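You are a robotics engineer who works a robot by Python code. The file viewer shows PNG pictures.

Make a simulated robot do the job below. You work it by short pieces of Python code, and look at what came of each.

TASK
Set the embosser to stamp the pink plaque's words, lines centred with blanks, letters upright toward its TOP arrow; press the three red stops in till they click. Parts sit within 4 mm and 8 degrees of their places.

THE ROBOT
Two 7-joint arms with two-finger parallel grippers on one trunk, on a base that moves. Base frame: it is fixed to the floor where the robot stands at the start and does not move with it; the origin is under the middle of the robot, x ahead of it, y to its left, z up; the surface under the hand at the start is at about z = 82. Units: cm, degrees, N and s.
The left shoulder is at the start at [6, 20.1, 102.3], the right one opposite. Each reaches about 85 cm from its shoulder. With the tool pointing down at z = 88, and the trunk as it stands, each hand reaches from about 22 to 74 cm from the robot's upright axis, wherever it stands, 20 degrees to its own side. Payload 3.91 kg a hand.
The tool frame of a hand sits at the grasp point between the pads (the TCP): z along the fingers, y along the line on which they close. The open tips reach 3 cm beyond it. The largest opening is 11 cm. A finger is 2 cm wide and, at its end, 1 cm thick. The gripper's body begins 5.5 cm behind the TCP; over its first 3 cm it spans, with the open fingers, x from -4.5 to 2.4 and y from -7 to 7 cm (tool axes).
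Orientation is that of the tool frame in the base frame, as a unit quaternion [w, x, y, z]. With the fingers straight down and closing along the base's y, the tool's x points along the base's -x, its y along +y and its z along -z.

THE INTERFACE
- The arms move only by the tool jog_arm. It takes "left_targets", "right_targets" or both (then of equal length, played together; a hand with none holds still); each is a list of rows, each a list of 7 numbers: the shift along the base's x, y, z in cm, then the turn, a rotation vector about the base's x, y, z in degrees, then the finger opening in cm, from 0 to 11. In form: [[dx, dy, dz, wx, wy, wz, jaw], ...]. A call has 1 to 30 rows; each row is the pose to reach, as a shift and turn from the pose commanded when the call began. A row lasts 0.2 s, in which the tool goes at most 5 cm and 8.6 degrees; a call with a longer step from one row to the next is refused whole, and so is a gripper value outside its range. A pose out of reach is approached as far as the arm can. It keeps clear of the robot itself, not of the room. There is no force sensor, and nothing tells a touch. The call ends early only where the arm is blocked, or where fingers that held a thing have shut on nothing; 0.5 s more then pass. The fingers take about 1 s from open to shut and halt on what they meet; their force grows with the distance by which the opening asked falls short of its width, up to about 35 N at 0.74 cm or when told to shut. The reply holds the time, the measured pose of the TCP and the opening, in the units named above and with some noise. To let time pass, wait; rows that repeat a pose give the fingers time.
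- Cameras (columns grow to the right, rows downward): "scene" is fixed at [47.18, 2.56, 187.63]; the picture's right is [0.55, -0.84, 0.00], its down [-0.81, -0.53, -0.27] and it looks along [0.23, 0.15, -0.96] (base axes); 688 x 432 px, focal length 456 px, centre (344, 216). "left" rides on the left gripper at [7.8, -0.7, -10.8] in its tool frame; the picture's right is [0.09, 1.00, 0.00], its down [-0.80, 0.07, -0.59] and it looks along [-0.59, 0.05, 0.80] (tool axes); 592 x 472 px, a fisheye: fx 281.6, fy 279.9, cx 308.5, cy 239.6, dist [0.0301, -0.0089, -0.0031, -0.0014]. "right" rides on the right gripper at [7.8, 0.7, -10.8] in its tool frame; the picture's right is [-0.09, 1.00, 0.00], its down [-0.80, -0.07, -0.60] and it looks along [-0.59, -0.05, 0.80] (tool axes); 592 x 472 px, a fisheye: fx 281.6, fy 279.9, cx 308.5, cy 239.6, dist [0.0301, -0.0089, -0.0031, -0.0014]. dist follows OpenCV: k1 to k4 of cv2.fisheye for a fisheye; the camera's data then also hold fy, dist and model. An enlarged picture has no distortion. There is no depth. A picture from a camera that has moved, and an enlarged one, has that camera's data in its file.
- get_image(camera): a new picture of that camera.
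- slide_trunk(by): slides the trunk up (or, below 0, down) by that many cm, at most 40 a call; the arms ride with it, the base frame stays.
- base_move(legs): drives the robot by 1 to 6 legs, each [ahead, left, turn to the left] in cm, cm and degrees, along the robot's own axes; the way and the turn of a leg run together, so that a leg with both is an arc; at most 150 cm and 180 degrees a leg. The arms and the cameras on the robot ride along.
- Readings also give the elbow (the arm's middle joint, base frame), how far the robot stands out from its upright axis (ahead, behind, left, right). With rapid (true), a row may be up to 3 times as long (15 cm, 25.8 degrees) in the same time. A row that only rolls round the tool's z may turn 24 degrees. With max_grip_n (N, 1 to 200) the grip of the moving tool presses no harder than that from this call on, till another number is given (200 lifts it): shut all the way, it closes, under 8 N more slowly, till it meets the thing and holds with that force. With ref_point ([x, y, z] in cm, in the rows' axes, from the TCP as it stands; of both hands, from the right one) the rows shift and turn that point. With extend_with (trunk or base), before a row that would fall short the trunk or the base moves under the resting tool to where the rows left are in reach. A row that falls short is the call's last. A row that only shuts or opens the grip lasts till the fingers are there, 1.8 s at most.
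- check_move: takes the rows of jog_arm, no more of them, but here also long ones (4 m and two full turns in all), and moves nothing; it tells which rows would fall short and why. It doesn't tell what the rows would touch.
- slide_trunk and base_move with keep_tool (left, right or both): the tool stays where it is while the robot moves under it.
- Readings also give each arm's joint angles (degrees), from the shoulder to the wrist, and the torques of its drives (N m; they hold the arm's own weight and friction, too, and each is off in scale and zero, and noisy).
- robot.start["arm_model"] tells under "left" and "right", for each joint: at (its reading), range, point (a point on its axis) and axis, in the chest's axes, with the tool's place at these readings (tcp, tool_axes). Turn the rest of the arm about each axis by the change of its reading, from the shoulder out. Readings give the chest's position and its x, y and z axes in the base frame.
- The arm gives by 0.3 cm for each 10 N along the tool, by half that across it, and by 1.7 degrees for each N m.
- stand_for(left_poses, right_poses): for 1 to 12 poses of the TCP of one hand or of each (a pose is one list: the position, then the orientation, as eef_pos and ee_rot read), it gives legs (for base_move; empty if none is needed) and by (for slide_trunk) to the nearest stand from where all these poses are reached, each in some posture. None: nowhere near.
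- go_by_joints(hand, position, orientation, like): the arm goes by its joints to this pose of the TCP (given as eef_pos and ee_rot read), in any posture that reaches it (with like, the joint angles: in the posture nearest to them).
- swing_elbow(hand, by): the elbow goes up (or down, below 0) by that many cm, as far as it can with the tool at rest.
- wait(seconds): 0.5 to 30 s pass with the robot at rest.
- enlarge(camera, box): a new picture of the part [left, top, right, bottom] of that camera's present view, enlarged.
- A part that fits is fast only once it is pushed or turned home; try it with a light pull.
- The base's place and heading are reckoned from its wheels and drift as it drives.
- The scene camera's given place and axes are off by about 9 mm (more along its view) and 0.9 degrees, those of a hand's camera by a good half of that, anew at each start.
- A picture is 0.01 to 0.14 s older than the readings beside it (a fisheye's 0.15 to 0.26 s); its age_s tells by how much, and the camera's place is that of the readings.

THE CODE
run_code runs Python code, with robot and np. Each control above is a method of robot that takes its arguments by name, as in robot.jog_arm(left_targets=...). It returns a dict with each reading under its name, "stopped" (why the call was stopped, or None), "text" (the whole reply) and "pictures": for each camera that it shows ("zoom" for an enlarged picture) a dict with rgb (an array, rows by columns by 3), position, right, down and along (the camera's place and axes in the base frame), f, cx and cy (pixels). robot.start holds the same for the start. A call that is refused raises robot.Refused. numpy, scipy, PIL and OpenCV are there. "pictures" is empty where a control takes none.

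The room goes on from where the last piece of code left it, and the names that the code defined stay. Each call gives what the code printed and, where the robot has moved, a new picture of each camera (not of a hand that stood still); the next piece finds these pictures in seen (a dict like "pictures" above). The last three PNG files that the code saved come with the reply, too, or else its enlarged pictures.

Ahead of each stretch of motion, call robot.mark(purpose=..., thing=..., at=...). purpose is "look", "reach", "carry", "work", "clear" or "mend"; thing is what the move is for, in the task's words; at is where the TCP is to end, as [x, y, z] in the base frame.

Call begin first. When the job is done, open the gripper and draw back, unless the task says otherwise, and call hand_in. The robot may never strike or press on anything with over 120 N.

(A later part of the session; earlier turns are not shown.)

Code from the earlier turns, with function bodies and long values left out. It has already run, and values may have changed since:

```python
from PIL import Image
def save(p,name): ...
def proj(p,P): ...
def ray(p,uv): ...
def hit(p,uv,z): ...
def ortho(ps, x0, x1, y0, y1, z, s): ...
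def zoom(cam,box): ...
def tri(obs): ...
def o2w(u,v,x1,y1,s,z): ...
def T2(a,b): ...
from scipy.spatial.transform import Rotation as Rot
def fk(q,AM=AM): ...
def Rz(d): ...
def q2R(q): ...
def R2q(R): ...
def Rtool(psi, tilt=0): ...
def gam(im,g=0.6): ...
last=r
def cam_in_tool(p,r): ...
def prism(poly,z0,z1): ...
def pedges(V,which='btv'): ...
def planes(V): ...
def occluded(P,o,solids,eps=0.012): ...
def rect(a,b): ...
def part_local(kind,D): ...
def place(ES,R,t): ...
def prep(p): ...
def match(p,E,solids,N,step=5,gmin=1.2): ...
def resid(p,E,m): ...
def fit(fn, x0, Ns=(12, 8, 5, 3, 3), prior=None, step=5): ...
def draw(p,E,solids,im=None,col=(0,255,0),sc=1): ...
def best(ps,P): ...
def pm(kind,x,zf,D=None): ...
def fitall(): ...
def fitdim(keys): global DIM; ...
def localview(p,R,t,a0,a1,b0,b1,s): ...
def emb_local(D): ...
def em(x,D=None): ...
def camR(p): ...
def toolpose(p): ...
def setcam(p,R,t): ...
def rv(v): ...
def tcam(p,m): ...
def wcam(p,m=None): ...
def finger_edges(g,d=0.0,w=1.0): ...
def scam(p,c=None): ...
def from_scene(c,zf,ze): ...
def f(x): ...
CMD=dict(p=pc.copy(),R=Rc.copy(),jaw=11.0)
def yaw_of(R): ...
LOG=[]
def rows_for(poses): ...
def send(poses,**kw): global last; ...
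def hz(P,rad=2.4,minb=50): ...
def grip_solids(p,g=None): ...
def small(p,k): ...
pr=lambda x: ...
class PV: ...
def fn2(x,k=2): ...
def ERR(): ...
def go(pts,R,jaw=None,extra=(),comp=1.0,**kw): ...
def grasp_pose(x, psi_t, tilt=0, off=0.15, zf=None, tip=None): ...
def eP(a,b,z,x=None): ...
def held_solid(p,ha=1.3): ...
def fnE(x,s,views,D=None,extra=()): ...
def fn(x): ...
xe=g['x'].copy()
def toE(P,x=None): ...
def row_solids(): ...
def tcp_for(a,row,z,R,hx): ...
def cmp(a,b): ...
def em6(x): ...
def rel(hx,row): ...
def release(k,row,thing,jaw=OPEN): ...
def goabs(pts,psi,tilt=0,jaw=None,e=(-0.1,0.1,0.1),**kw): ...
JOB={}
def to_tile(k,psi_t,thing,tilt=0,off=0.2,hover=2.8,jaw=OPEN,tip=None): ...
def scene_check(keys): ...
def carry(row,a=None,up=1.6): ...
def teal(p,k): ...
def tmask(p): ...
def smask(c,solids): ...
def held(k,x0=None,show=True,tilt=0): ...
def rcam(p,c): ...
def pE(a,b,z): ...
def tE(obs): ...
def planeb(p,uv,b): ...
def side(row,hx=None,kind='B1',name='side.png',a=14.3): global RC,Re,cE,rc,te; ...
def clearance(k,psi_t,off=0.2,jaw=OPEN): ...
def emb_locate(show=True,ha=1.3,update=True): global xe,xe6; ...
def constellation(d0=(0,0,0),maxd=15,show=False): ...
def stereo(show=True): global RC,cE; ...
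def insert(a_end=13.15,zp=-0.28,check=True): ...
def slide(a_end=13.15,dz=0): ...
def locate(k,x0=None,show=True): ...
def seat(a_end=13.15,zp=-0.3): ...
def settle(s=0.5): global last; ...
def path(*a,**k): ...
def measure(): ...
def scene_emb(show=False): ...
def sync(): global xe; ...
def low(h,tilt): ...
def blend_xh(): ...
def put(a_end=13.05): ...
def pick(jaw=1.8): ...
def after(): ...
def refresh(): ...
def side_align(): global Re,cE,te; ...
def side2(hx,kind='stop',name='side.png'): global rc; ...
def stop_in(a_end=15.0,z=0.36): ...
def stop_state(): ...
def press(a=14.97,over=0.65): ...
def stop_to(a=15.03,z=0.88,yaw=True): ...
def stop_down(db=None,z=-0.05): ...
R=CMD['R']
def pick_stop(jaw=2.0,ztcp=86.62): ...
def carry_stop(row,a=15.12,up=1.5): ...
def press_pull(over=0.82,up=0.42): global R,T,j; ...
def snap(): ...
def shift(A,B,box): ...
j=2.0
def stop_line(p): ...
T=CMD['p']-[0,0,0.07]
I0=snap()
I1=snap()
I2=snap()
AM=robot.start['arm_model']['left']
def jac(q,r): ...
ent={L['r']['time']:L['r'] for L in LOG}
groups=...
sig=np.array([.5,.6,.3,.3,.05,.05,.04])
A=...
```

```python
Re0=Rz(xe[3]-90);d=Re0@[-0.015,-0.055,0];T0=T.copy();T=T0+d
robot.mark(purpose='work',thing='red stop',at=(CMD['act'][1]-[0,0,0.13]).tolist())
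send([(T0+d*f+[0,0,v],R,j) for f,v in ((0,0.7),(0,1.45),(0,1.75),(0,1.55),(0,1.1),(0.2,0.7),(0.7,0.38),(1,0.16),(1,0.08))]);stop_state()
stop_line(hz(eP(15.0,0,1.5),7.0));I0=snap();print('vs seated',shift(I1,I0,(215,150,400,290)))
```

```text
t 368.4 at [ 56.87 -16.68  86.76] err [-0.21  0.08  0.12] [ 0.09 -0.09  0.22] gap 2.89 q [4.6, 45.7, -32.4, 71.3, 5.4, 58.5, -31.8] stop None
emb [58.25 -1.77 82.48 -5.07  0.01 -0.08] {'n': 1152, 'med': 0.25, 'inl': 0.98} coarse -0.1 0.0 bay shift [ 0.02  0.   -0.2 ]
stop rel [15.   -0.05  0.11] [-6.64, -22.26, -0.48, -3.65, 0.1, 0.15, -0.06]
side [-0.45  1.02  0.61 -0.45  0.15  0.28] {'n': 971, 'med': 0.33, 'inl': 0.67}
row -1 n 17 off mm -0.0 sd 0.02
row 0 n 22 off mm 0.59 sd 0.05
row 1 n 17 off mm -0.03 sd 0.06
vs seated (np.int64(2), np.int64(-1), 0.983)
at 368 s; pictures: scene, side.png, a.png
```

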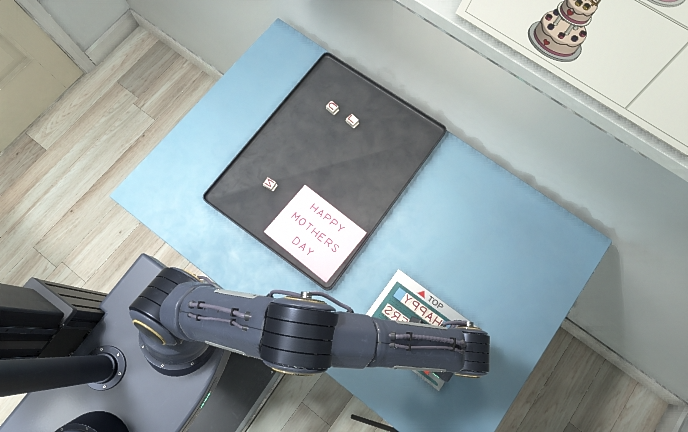

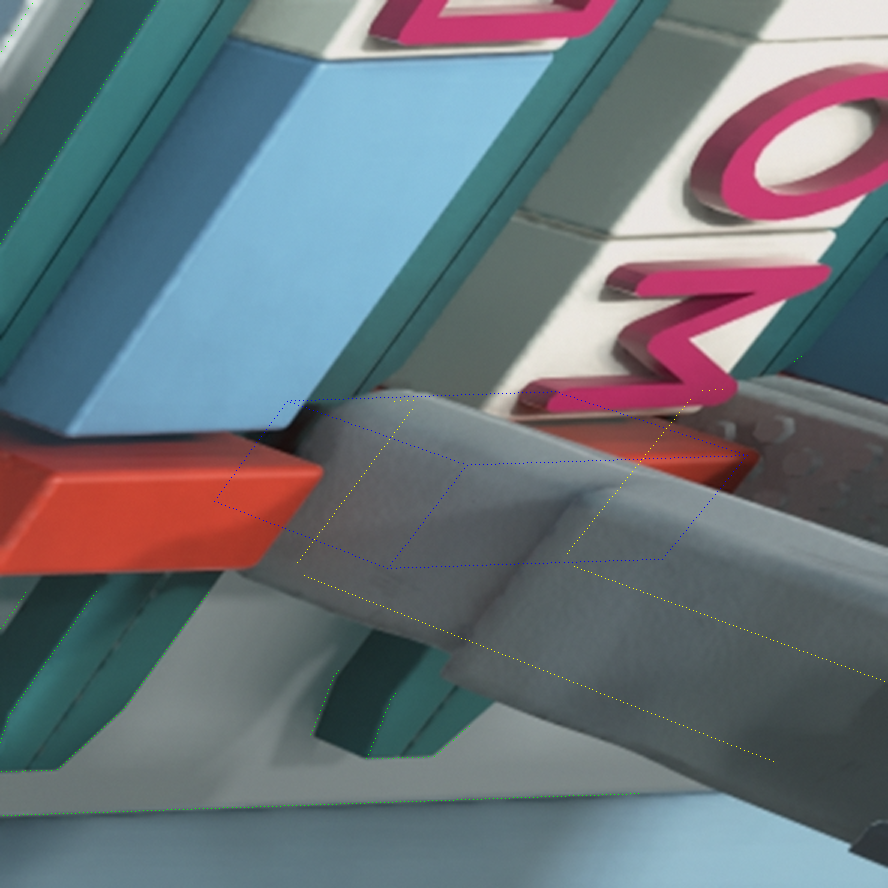

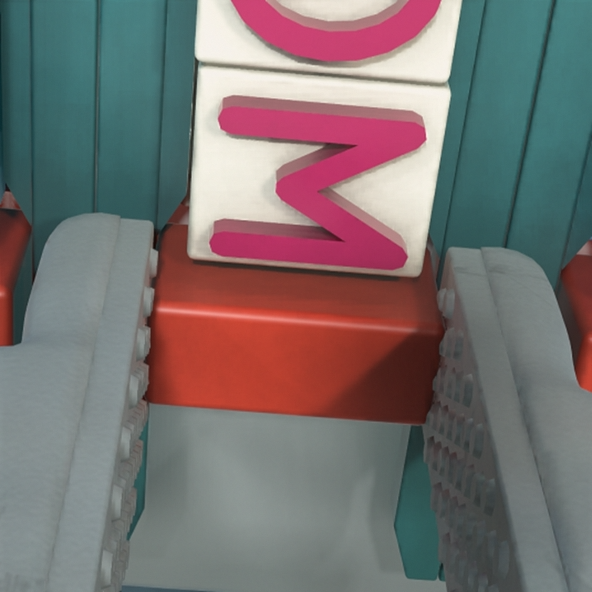

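```python
T=T+Re0@[0,0.01,0]
send([(T-[0,0,1.05*f],R,j) for f in (0.2,0.5,0.8,1,1.02)]);stop_state();I1=snap()
stop_line(hz(eP(15.0,0,1.5),7.0))
send([(T+[0,0,v],R,j) for v in (-0.65,-0.25,0.02,0.17)]);settle();stop_state();I2=snap()
stop_line(hz(eP(15.0,0,1.5),7.0));print(shift(I1,I2,(215,150,400,290)))
```

```text
t 369.5 at [ 56.97 -16.72  86.8 ] err [-0.12  0.04  1.31] [-0.37 -0.18  0.3 ] gap 2.89 q [4.9, 45.9, -32.3, 71.2, 5.5, 58.0, -31.9] stop None
emb [58.27 -1.77 82.74 -4.91  0.25 -0.3 ] {'n': 1375, 'med': 0.31, 'inl': 0.98} coarse 0.15 0.0 bay shift [0.   0.07 0.27]
stop rel [15.06 -0.01 -0.11] [-2.88, -9.18, 0.09, 0.39, 0.05, 0.21, -0.03]
side [-0.29  0.9   0.81 -0.57 -0.13  0.47] {'n': 950, 'med': 0.31, 'inl': 0.72}
row -1 n 17 off mm -0.01 sd 0.02
row 0 n 22 off mm -0.07 sd 0.03
row 1 n 17 off mm -0.03 sd 0.06
t 370.5 at [ 56.83 -16.88  86.67] err [-0.27 -0.12 -0.06] [ 0.07 -0.11  0.2 ] gap 2.89 q [4.7, 45.8, -32.3, 71.2, 5.3, 58.4, -31.7] stop None
t 371.0 [ 56.92 -16.83  87.17] [4.7, 45.7, -32.3, 71.0, 5.3, 58.7, -31.7]
emb [58.27 -1.82 82.87 -5.07  0.11 -0.08] {'n': 1238, 'med': 0.19, 'inl': 0.97} coarse 0.1 -0.05 bay shift [ 0.05 -0.04  0.13]
stop rel [15.09 -0.02  0.13] [-7.04, -22.41, -0.42, -3.64, -0.04, -0.01, -0.03]
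side [-0.32  0.97  0.94 -0.42  0.03  0.32] {'n': 956, 'med': 0.28, 'inl': 0.7}
row -1 n 17 off mm 0.0 sd 0.02
row 0 n 23 off mm 1.5 sd 0.07
row 1 n 17 off mm -0.02 sd 0.06
(np.int64(0), np.int64(-9), 0.991)
at 371 s; pictures: scene, side.png, a.png
```

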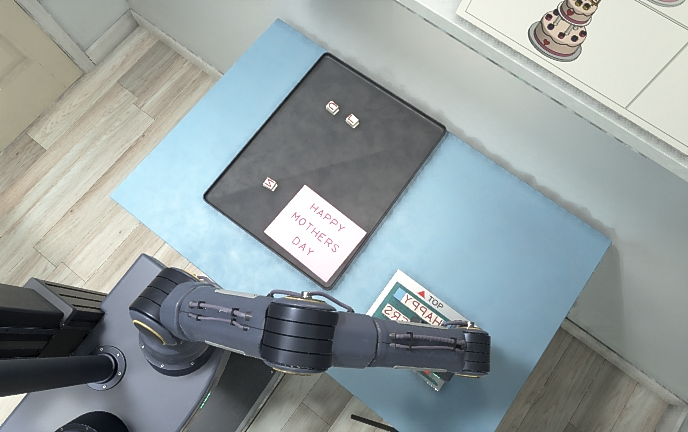

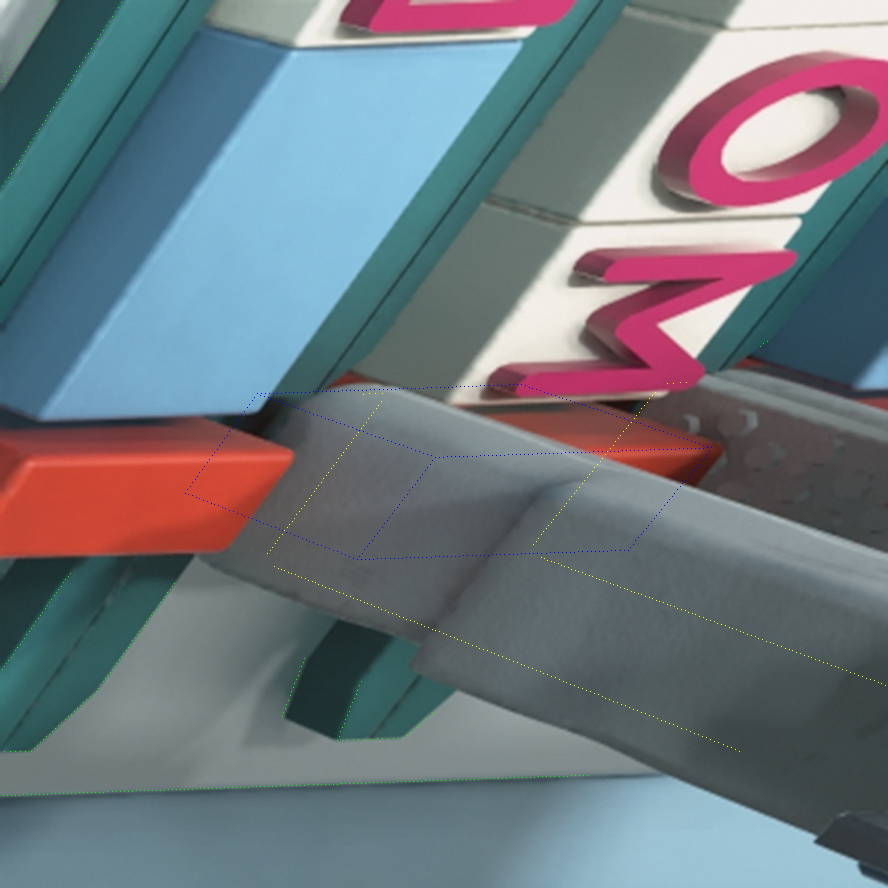

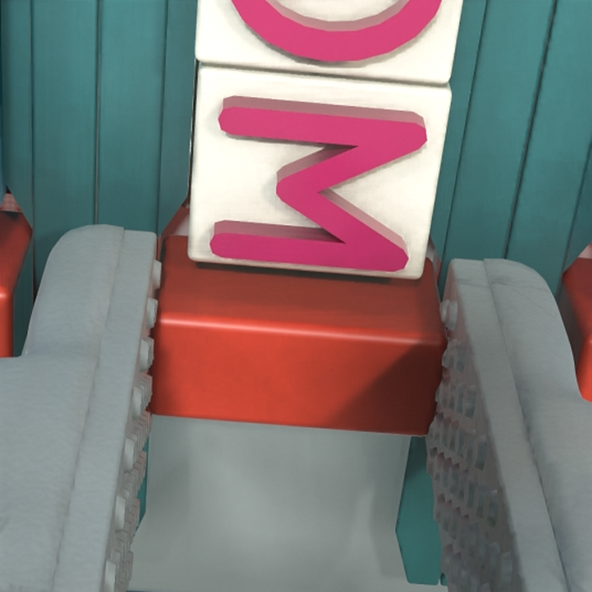

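```python
t0=np.array([-6.75,-22.33,-0.49,-3.7,0.02,-0.01,-0.02])
def force(r):
    J=jac(r['left_joint angles'],r);d=np.array(r['left_joint torques'])-t0
    A=np.vstack([J/sig[:,None],np.diag([0,0,0,1/.3,1/.1,1/.3])]);w=np.linalg.lstsq(A,np.r_[d/sig,np.zeros(6)],rcond=None)[0];print('F(a,b,z)',r['time'],w[:3].round(1))
for L in LOG[-3:]:force(L['r'])
robot.mark(purpose='work',thing='red stop',at=(CMD['act'][1]-[0,0,0.3]).tolist())
d=Re0@[0,0.04,0]
send([(T+d*f+[0,0,v],R,j) for f,v in ((0.3,0.7),(1,1.45),(1,1.75),(1,1.55),(1,1.1),(0.8,0.7),(0.3,0.38),(0,0.16),(0,0.08))]);stop_state();force(last)
assert JOB['end'][2]<0.3 and abs(JOB['end'][1])<0.1
send([(T-[0,0,0.95*f],R,j) for f in (0.2,0.5,0.82,1)]);stop_state();I1=snap();force(last)
stop_line(hz(eP(15.0,0,1.5),7.0))
send([(T+[0,0,v],R,j) for v in (-0.6,-0.2,0.04)]);force(last);settle();stop_state();I2=snap();force(last)
stop_line(hz(eP(15.0,0,1.5),7.0));print(shift(I1,I2,(215,150,400,290)))
```

```text
F(a,b,z) 368.4 [-0.3 -0.1  0.3]
F(a,b,z) 369.5 [  0.2   0.2 -20.9]
F(a,b,z) 370.5 [-0.7 -0.8  6.1]
t 373.0 at [ 56.93 -16.72  86.81] err [-0.16  0.04  0.17] [ 0.06 -0.06  0.24] gap 2.89 q [4.9, 45.6, -32.0, 71.2, 5.1, 58.5, -31.6] stop None
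emb [58.28 -1.79 82.54 -5.07  0.16 -0.22] {'n': 1076, 'med': 0.24, 'inl': 0.99} coarse -0.2 0.05 bay shift [-0.03  0.   -0.33]
stop rel [15.01 -0.03  0.1 ] [-6.66, -22.51, -0.73, -3.77, -0.06, 0.11, 0.01]
side [-0.31  0.98  0.58 -0.6   0.03  0.32] {'n': 968, 'med': 0.34, 'inl': 0.69}
F(a,b,z) 373.0 [-0.6  0.1  0.8]
t 374.0 at [ 56.98 -16.72  86.64] err [-0.11  0.04  1.03] [-0.22 -0.27  0.18] gap 2.89 q [5.0, 45.9, -31.9, 71.2, 5.1, 58.0, -31.6] stop None
emb [58.33 -1.76 82.58 -5.08  0.37 -0.18] {'n': 1369, 'med': 0.33, 'inl': 0.97} coarse -0.05 0.05 bay shift [-0.04  0.05  0.04]
stop rel [15.06 -0.01 -0.11] [-4.18, -8.99, 0.27, 0.66, 0.22, 0.05, 0.01]
side [-0.35  1.2   0.7  -0.52 -0.2   0.38] {'n': 960, 'med': 0.28, 'inl': 0.68}
F(a,b,z) 374.0 [  1.1  -0.9 -21.7]
row -1 n 17 off mm 0.0 sd 0.02
row 0 n 22 off mm -0.05 sd 0.03
row 1 n 17 off mm -0.03 sd 0.06
t 375.0 at [ 56.82 -16.64  86.86] err [-0.28  0.12  0.26] [ 0.14 -0.11  0.21] gap 2.89 q [4.8, 45.5, -32.0, 71.4, 4.9, 58.4, -31.5] stop None
F(a,b,z) 375.0 [-0.3 -0.4 -1.4]
t 375.5 [ 56.81 -16.64  86.85] [4.8, 45.5, -31.9, 71.4, 4.9, 58.3, -31.5]
emb [58.18 -1.73 82.67 -5.09  0.18  0.01] {'n': 1758, 'med': 0.26, 'inl': 0.97} coarse -0.0 -0.15 bay shift [-0.02 -0.16  0.09]
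stop rel [15.   -0.05  0.01] [-7.11, -22.12, -0.46, -3.18, 0.07, 0.2, 0.03]
side [-0.24  1.11  0.77 -0.41 -0.14  0.4 ] {'n': 968, 'med': 0.27, 'inl': 0.68}
F(a,b,z) 375.5 [-0.7 -0.9 -0.2]
row -1 n 17 off mm 0.0 sd 0.02
row 0 n 22 off mm 0.07 sd 0.05
row 1 n 17 off mm -0.03 sd 0.06
(np.int64(2), np.int64(1), 0.993)
at 375 s; pictures: scene, side.png, a.png
```

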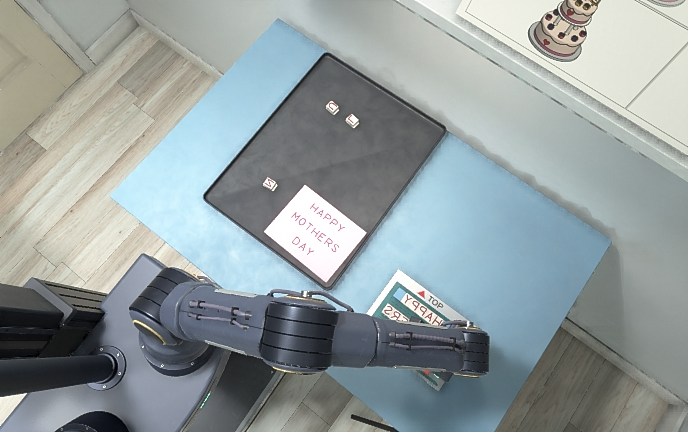

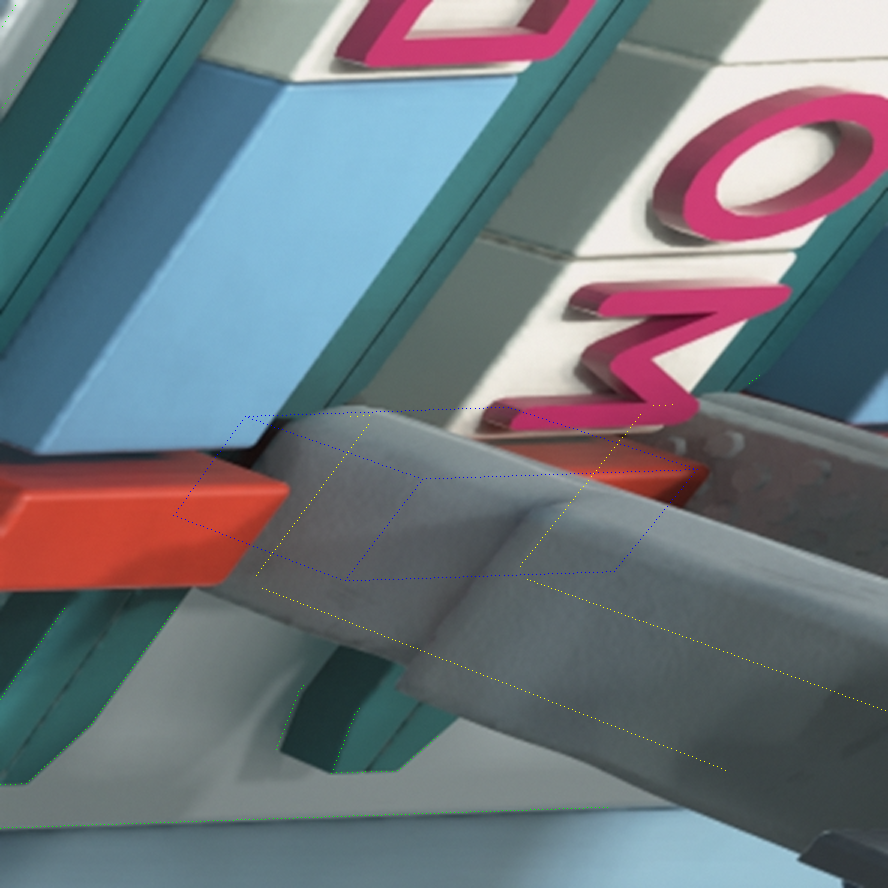

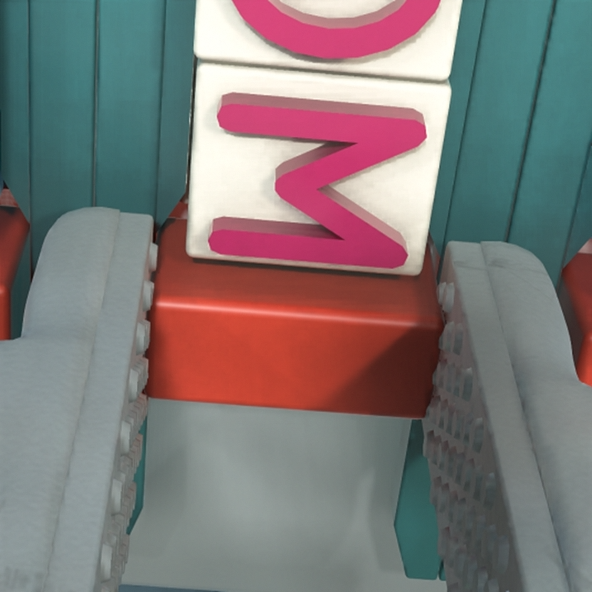

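```python
T=T+Re0@[0.02,0.015,0]
robot.mark(purpose='work',thing='red stop',at=(CMD['act'][1]-[0,0,0.12]).tolist())
d=Re0@[0,0.03,0]
send([(T+d*f+[0,0,v],R,j) for f,v in ((0.3,0.6),(1,1.4),(1,1.75),(1,1.55),(1,1.1),(0.8,0.7),(0.3,0.38),(0,0.16),(0,0.08))]);stop_state();force(last)
assert JOB['end'][2]<0.3 and abs(JOB['end'][1])<0.1
c_,zb_,_,_=side_align();SP=eP(15,0,1.5)
def rsnap():return zb_(SP,22)['rgb']
I0=snap();S0=rsnap()
send([(T-[0,0,2.05*f],R,j) for f in (0.1,0.3,0.52,0.74,0.92,1)]);stop_state();I1b=snap();S1=rsnap();force(last)
stop_line(hz(eP(15.0,0,1.5),7.0));print('vs 22 N',shift(I1,I1b,(215,150,400,290)),'in hand',shift(I1,I1b,(215,315,380,385)))
Image.fromarray(np.hstack([S0,S1])).save('cmp.png')
```

```text
t 378.2 at [ 56.85 -16.76  86.88] err [-0.26  0.02  0.24] [ 0.15 -0.15  0.25] gap 2.89 q [4.1, 46.0, -33.2, 71.1, 6.0, 58.6, -32.0] stop None
emb [58.22 -1.79 82.7  -5.04  0.22 -0.11] {'n': 1371, 'med': 0.3, 'inl': 0.97} coarse 0.05 0.05 bay shift [0.06 0.05 0.03]
stop rel [15.05 -0.05  0.01] [-8.18, -21.55, 0.08, -3.86, 0.28, 0.1, 0.04]
side [-0.22  1.05  0.81 -0.55 -0.16  0.45] {'n': 967, 'med': 0.29, 'inl': 0.69}
F(a,b,z) 378.2 [ 0.4 -2.   0.5]
side [-0.22  1.05  0.81 -0.54 -0.16  0.45] {'n': 967, 'med': 0.29, 'inl': 0.69}
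t 379.6 at [ 56.94 -16.76  86.44] err [-0.17  0.02  1.93] [-0.45 -0.49  0.31] gap 2.92 q [4.7, 46.7, -32.8, 70.9, 6.1, 57.6, -32.0] stop None
emb [58.28 -1.75 82.6  -4.98  0.48 -0.26] {'n': 1267, 'med': 0.33, 'inl': 0.93} coarse -0.05 0.1 bay shift [-0.04  0.08 -0.11]
stop rel [15.13 -0.   -0.32] [-2.7, 2.86, 2.99, 2.08, 1.09, -0.66, -0.05]
side [-0.3   0.93  0.77 -0.61 -0.37  0.39] {'n': 965, 'med': 0.27, 'inl': 0.69}
F(a,b,z) 379.6 [  7.1  -2.1 -40.1]
row -1 n 17 off mm -0.0 sd 0.02
row 0 n 22 off mm 0.01 sd 0.05
row 1 n 17 off mm -0.03 sd 0.05
vs 22 N (np.int64(0), np.int64(3), 0.987) in hand (np.int64(1), np.int64(5), 0.991)
at 380 s; pictures: scene, left, side.png, a.png, cmp.png
```

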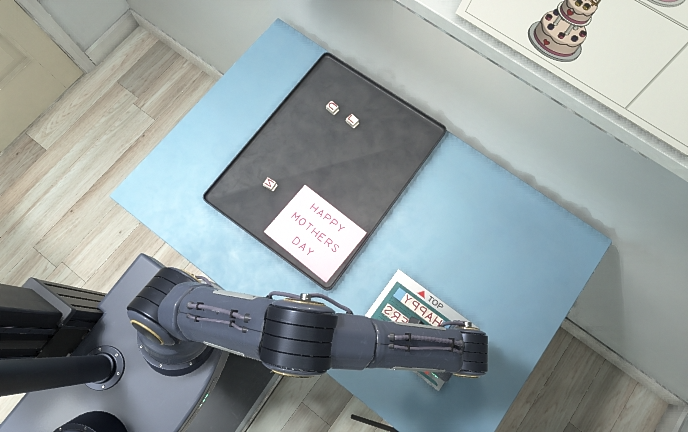

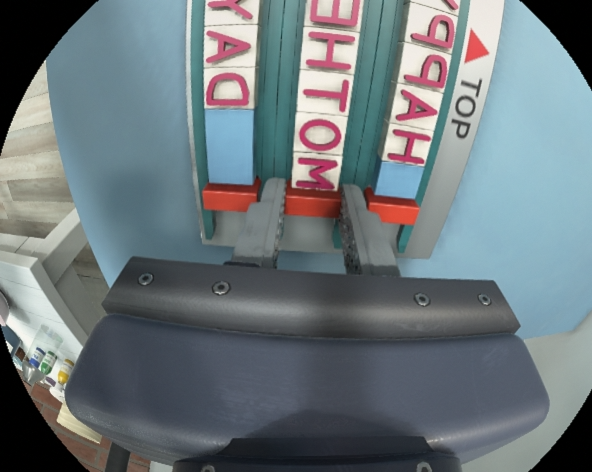

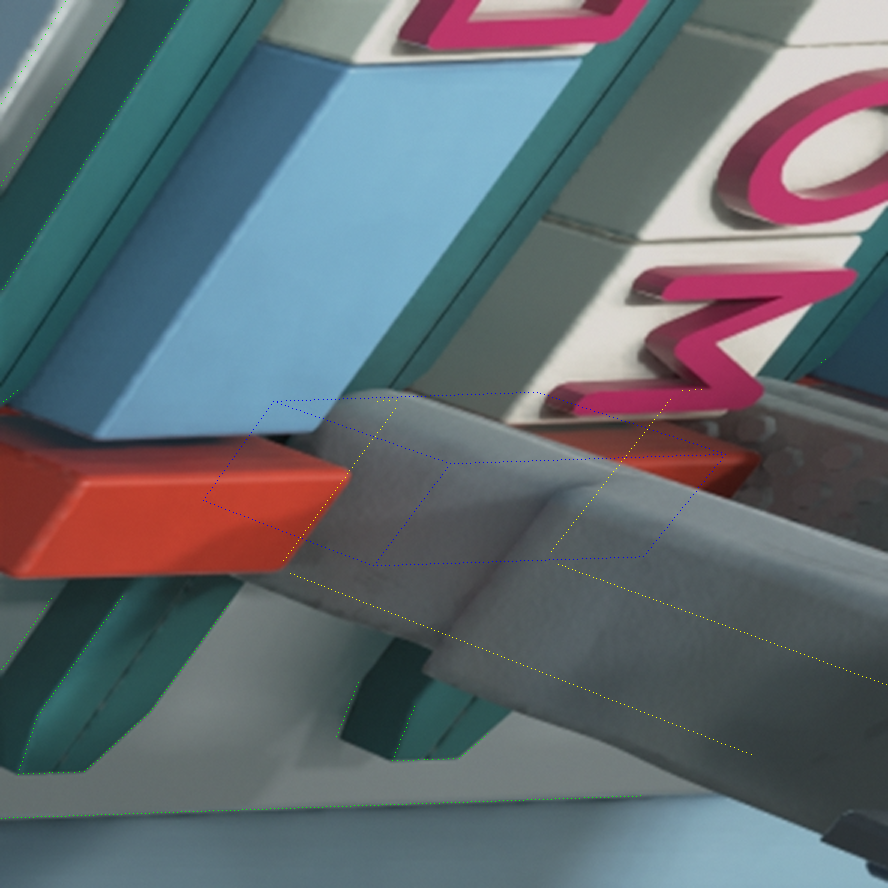

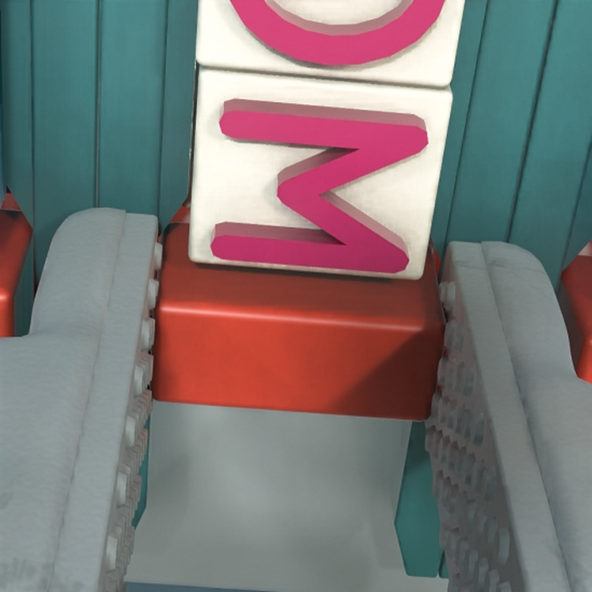

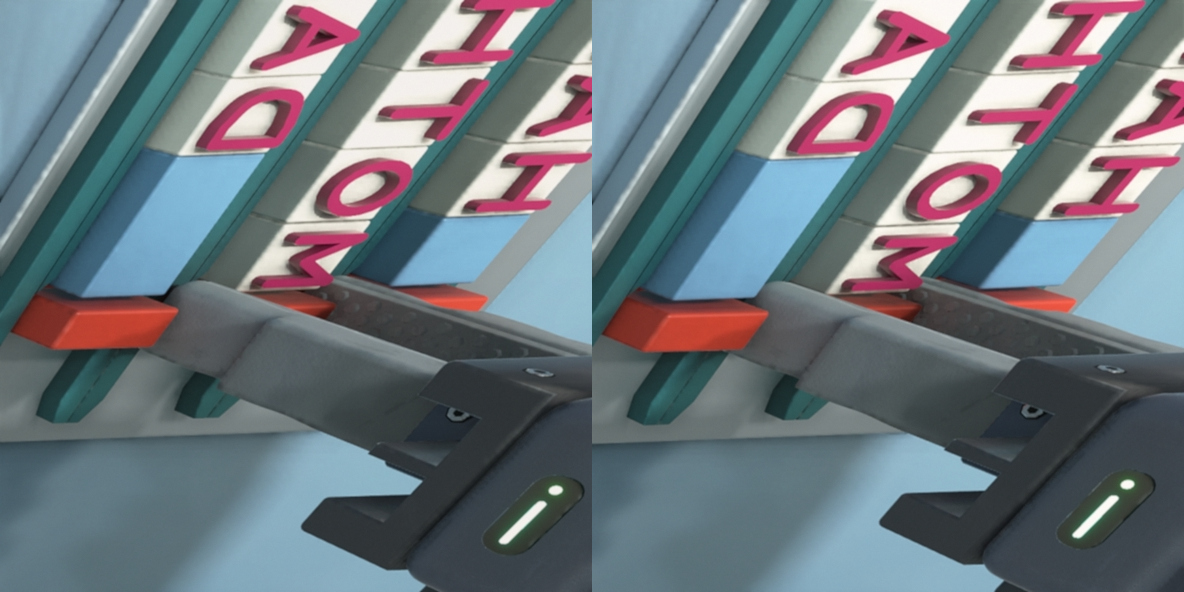

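```python
send([(T+[0,0,v],R,j) for v in (-1.6,-1.1,-0.78,-0.68)]);force(last);stop_state();I2=snap()
stop_line(hz(eP(15.0,0,1.5),7.0));print(last['left_eef_pos'],'vs 22 N',shift(I1,I2,(215,150,400,290)),'in hand',shift(I1,I2,(215,315,380,385)))
```

```text
t 380.5 at [ 56.86 -16.86  86.38] err [-0.25 -0.08  0.5 ] [-0.26 -0.18  0.37] gap 2.9 q [4.6, 46.2, -32.8, 71.3, 5.9, 57.7, -32.0] stop None
F(a,b,z) 380.5 [ 1.3 -2.3 -7.9]
emb [58.18 -1.85 82.6  -4.98  0.08 -0.07] {'n': 1810, 'med': 0.24, 'inl': 0.97} coarse 0.05 -0.1 bay shift [ 0.1  -0.09  0.01]
stop rel [15.12 -0.01 -0.4 ] [-7.56, -17.6, 0.6, -1.96, 0.29, -0.1, -0.05]
side [-0.38  0.82  0.77 -0.45 -0.04  0.36] {'n': 970, 'med': 0.32, 'inl': 0.69}
row -1 n 17 off mm -0.0 sd 0.02
row 0 n 22 off mm 0.04 sd 0.05
row 1 n 17 off mm -0.03 sd 0.06
[56.84, -16.65, 86.47] vs 22 N (np.int64(1), np.int64(4), 0.978) in hand (np.int64(2), np.int64(7), 0.993)
at 381 s; pictures: scene, side.png, a.png
```

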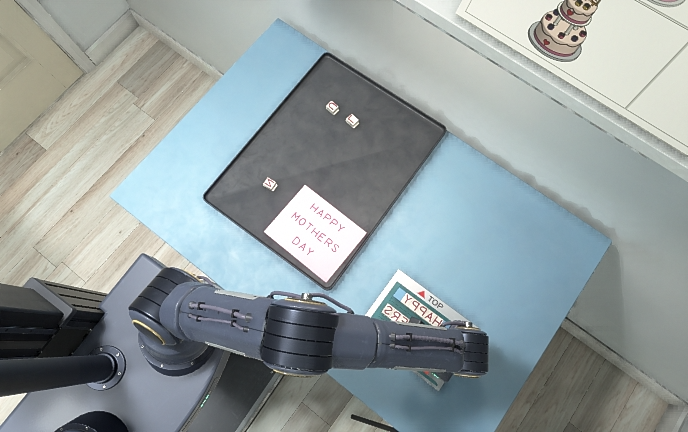

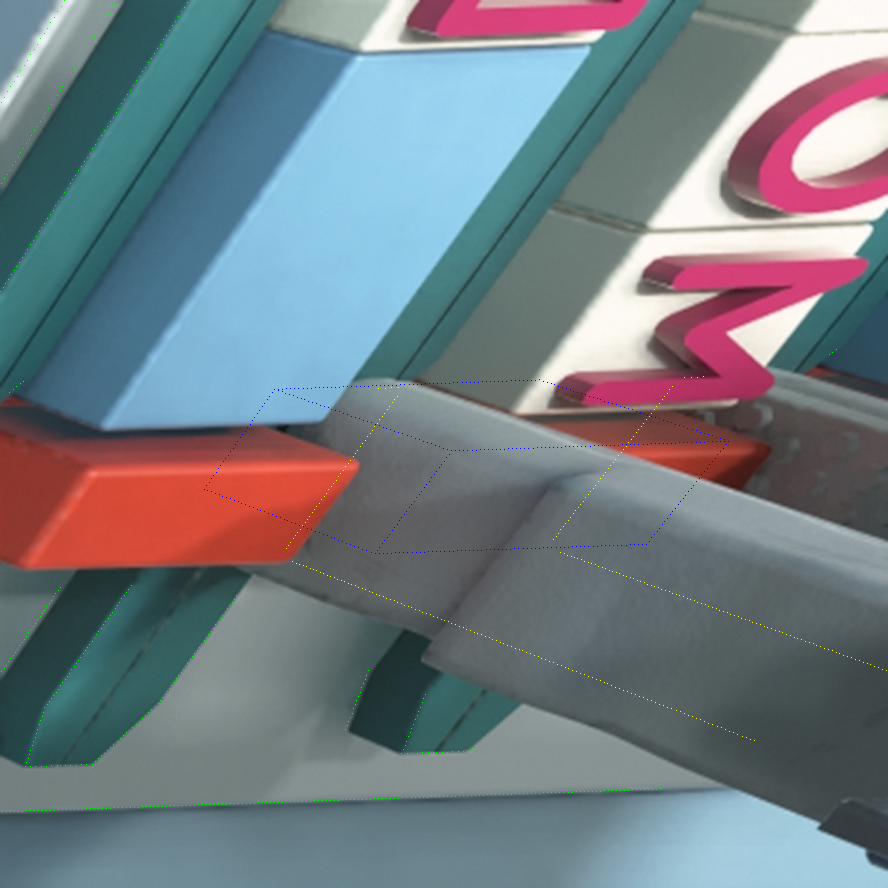

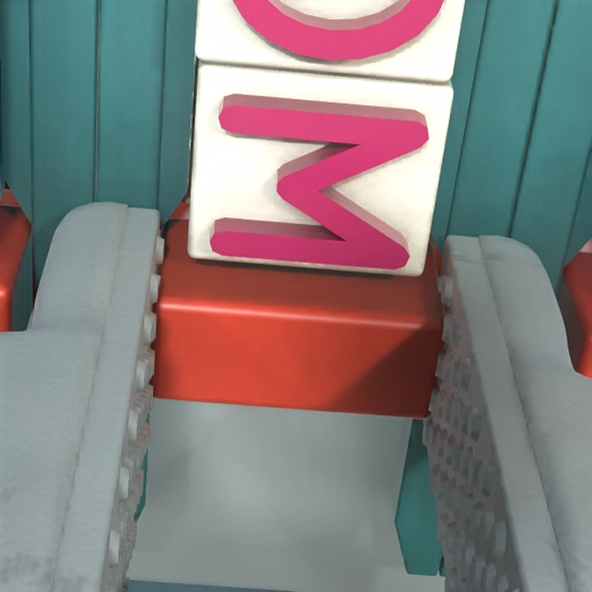

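```python
N=T-[0,0,0.36]+Re0@[-0.01,0.04,0]
send([(N+[0,0,v],R,j) for v in (-0.17,-0.03,0.07,0.13)]);force(last);settle();force(last);stop_state();I3=snap()
stop_line(hz(eP(15.0,0,1.5),7.0));print(last['left_eef_pos'],'vs seated',shift(I2,I3,(215,150,400,290)),'in hand',shift(I2,I3,(215,315,380,385)))
```

```text
t 381.4 at [ 56.87 -16.86  86.38] err [-0.28 -0.09  0.05] [-0.27 -0.15  0.37] gap 2.9 q [4.5, 46.0, -32.8, 71.6, 5.9, 57.6, -32.0] stop None
F(a,b,z) 381.4 [-0.9 -1.9  0.6]
t 381.9 [ 56.86 -16.85  86.38] [4.5, 46.0, -32.7, 71.6, 5.9, 57.5, -32.0]
F(a,b,z) 381.9 [-1.8 -1.6  0.8]
emb [58.19 -1.84 82.61 -5.01  0.03 -0.13] {'n': 1176, 'med': 0.24, 'inl': 0.97} coarse -0.05 0.0 bay shift [-0.01  0.    0.01]
stop rel [15.12 -0.01 -0.4 ] [-7.27, -22.32, -0.38, -2.93, 0.04, 0.5, -0.01]
side [-0.32  0.69  0.73 -0.51 -0.01  0.28] {'n': 958, 'med': 0.32, 'inl': 0.72}
row -1 n 17 off mm -0.01 sd 0.03
row 0 n 22 off mm 0.02 sd 0.05
row 1 n 17 off mm -0.04 sd 0.06
[56.84, -16.65, 86.47] vs seated (np.int64(0), np.int64(0), 0.999) in hand (np.int64(0), np.int64(0), 1.0)
at 382 s; pictures: scene, side.png, a.png
```

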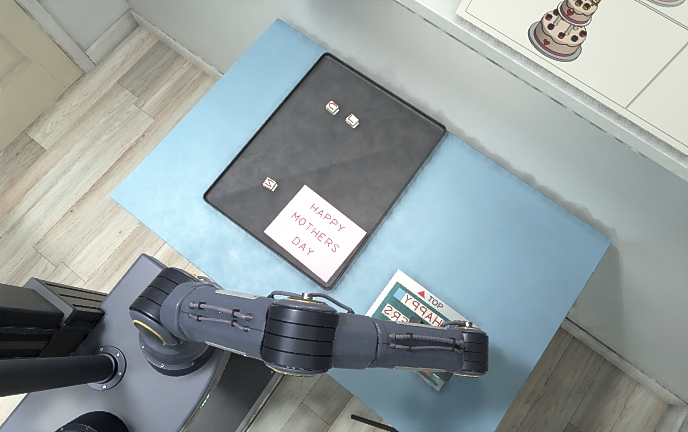

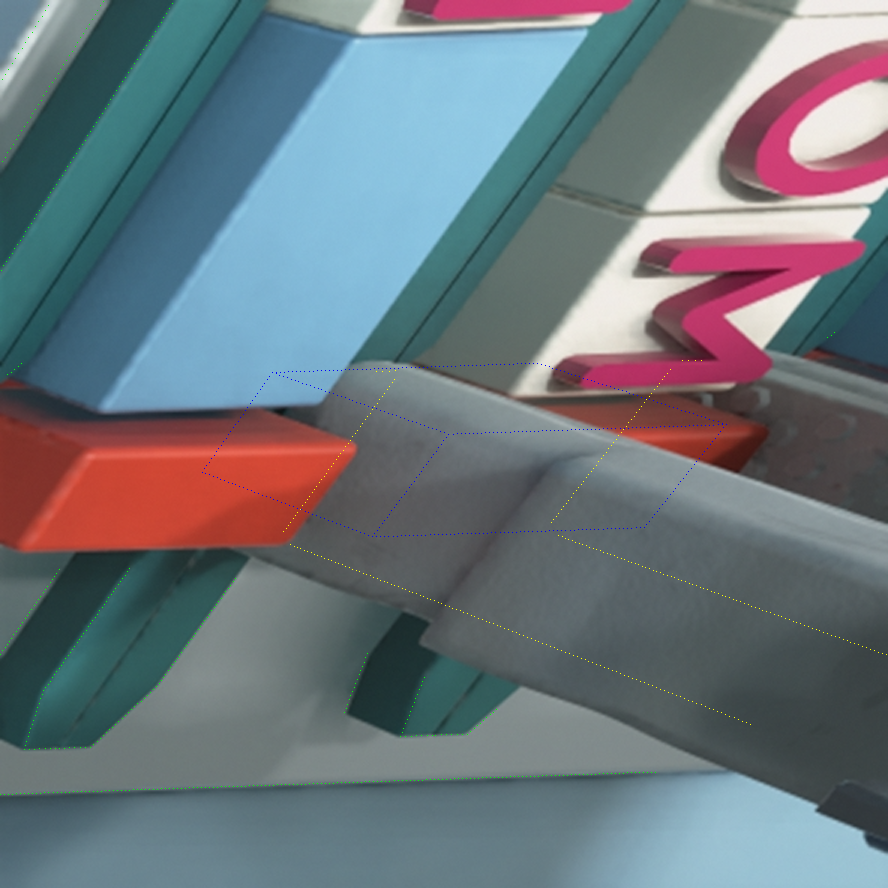

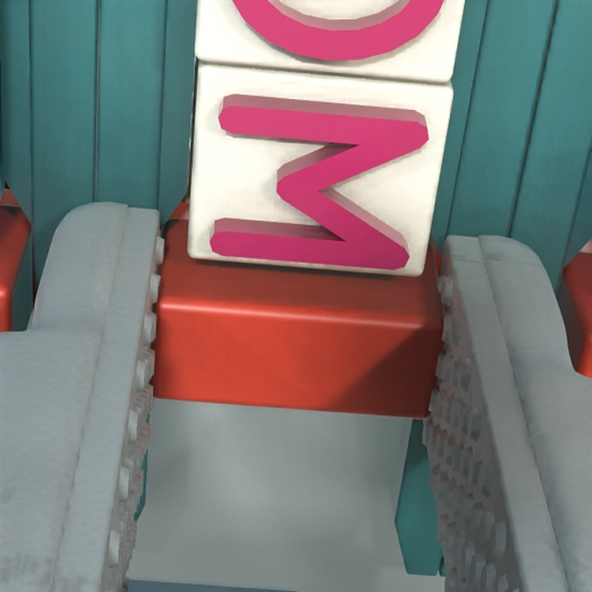

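```python
N=N+Re0@[0.03,0.03,0]
def pull(vs):
    send([(N+[0,0,v],R,j) for v in vs]);force(last);settle();force(last);stop_state();I=snap()
    stop_line(hz(eP(15.0,0,1.5),7.0));s=shift(I2,I,(215,150,400,290));print(last['left_eef_pos'],'vs seated',s);return abs(s[0])<=1 and abs(s[1])<=1 and JOB['end'][2]<-0.3
ok=pull((0.25,0.37,0.47,0.52));print(ok)
```

```text
t 383.1 at [ 56.79 -16.69  86.91] err [-0.39  0.12  0.19] [ 0.04 -0.1   0.25] gap 2.9 q [4.4, 45.8, -32.8, 71.2, 5.7, 58.7, -31.9] stop None
F(a,b,z) 383.1 [-0.2  0.3 -0.3]
t 383.6 [ 56.8  -16.71  86.91] [4.4, 45.8, -32.8, 71.1, 5.8, 58.7, -31.9]
F(a,b,z) 383.6 [-0.   0.4  0.1]
emb [58.16 -1.66 82.68 -5.27  0.21 -0.08] {'n': 1754, 'med': 0.26, 'inl': 0.95} coarse -0.05 -0.1 bay shift [-0.18 -0.12  0.07]
stop rel [15.14  0.02  0.06] [-6.79, -22.69, -0.76, -3.62, -0.02, -0.06, -0.02]
side [-0.35  0.8   0.81 -0.48 -0.19  0.23] {'n': 970, 'med': 0.33, 'inl': 0.7}
row -1 n 17 off mm -0.0 sd 0.02
row 0 n 25 off mm 2.73 sd 0.12
row 1 n 17 off mm -0.02 sd 0.05
[56.77, -16.55, 87.02] vs seated (np.int64(-1), np.int64(-15), 0.974)
False
at 384 s; pictures: scene, left, side.png, a.png
```

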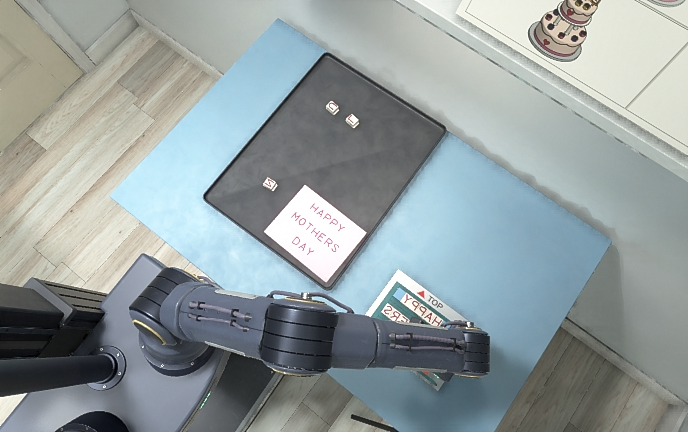

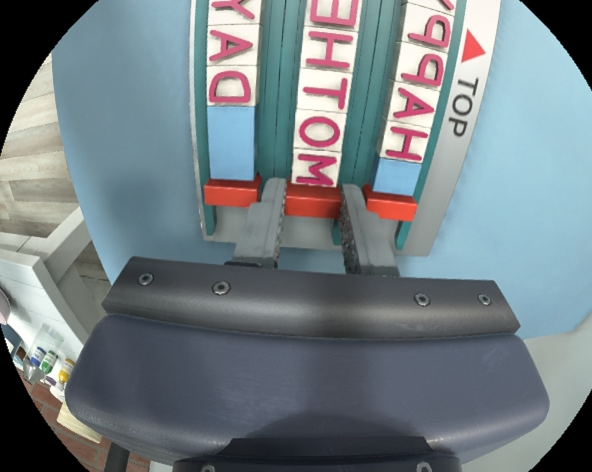

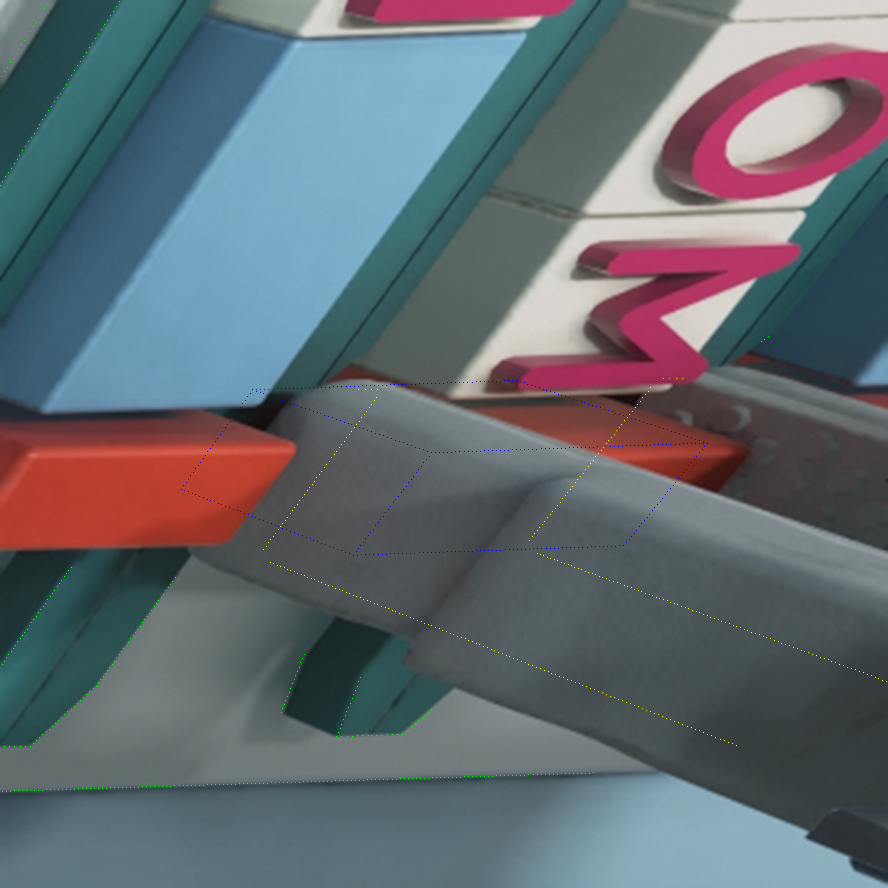

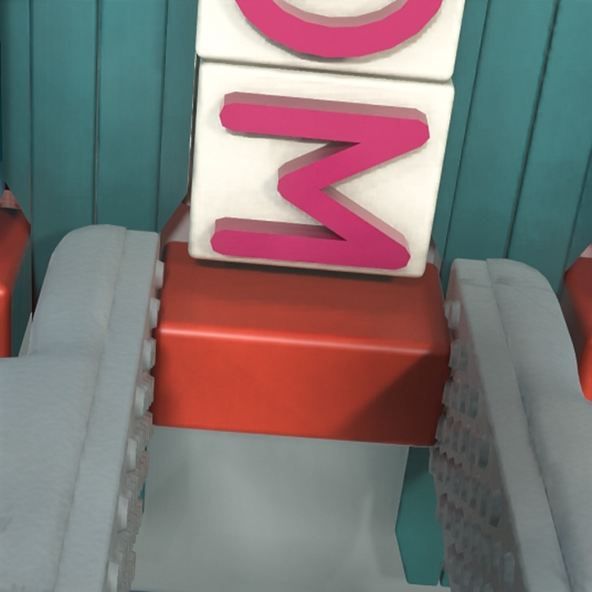

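```python
robot.mark(purpose='mend',thing='red stop',at=CMD['act'][1].tolist())
N=N+Re0@[-0.02,-0.02,0]
send([(N+[0,0,0.25],R,j),(N+[0,0,0.08],R,j),(N+[0,0,0.08],R,3.35)]);stop_state();stop_line(hz(eP(15.0,0,1.5),7.0));S2=rsnap()
send([(N+[0,0,0.4],R,3.35),(N+[0,0,0.5],R,3.35),(N+[0,0,0.5],R,2.0)]);stop_state();force(last);stop_line(hz(eP(15.0,0,1.5),7.0))
```

```text
t 384.6 at [ 56.89 -16.68  86.43] err [-0.27  0.11  0.16] [0.11 0.02 0.24] gap 3.38 q [4.7, 46.1, -32.6, 71.4, 5.9, 58.0, -32.1] stop None
emb [58.23 -1.71 82.69 -5.23  0.28 -0.17] {'n': 1316, 'med': 0.3, 'inl': 0.93} coarse 0.1 0.1 bay shift [0.04 0.09 0.01]
stop rel [15.05  0.01 -0.42] [-6.87, -22.35, -0.83, -3.48, -0.07, -0.19, 0.01]
side [-0.28  0.77  0.82 -0.64 -0.23  0.25] {'n': 961, 'med': 0.31, 'inl': 0.69}
row -1 n 17 off mm 0.01 sd 0.03
row 0 n 25 off mm 0.62 sd 0.07
row 1 n 16 off mm 0.07 sd 0.42
t 386.2 at [ 56.93 -16.72  86.94] err [-0.23  0.06  0.24] [0.03 0.01 0.17] gap 2.9 q [4.5, 45.7, -32.7, 71.2, 5.7, 58.7, -32.0] stop None
emb [58.29 -1.76 82.7  -5.31  0.24 -0.15] {'n': 1371, 'med': 0.25, 'inl': 0.96} coarse -0.0 0.05 bay shift [0.05 0.04 0.01]
stop rel [15.05  0.02  0.07] [-6.55, -22.23, -0.74, -3.15, -0.07, -0.03, -0.01]
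side [-0.24  0.71  0.81 -0.59 -0.18  0.17] {'n': 961, 'med': 0.34, 'inl': 0.71}
F(a,b,z) 386.2 [-0.3  0.3 -1.2]
row -1 n 17 off mm 0.0 sd 0.03
row 0 n 23 off mm 0.55 sd 0.05
row 1 n 17 off mm -0.03 sd 0.06
at 386 s; pictures: scene, side.png, a.png
```

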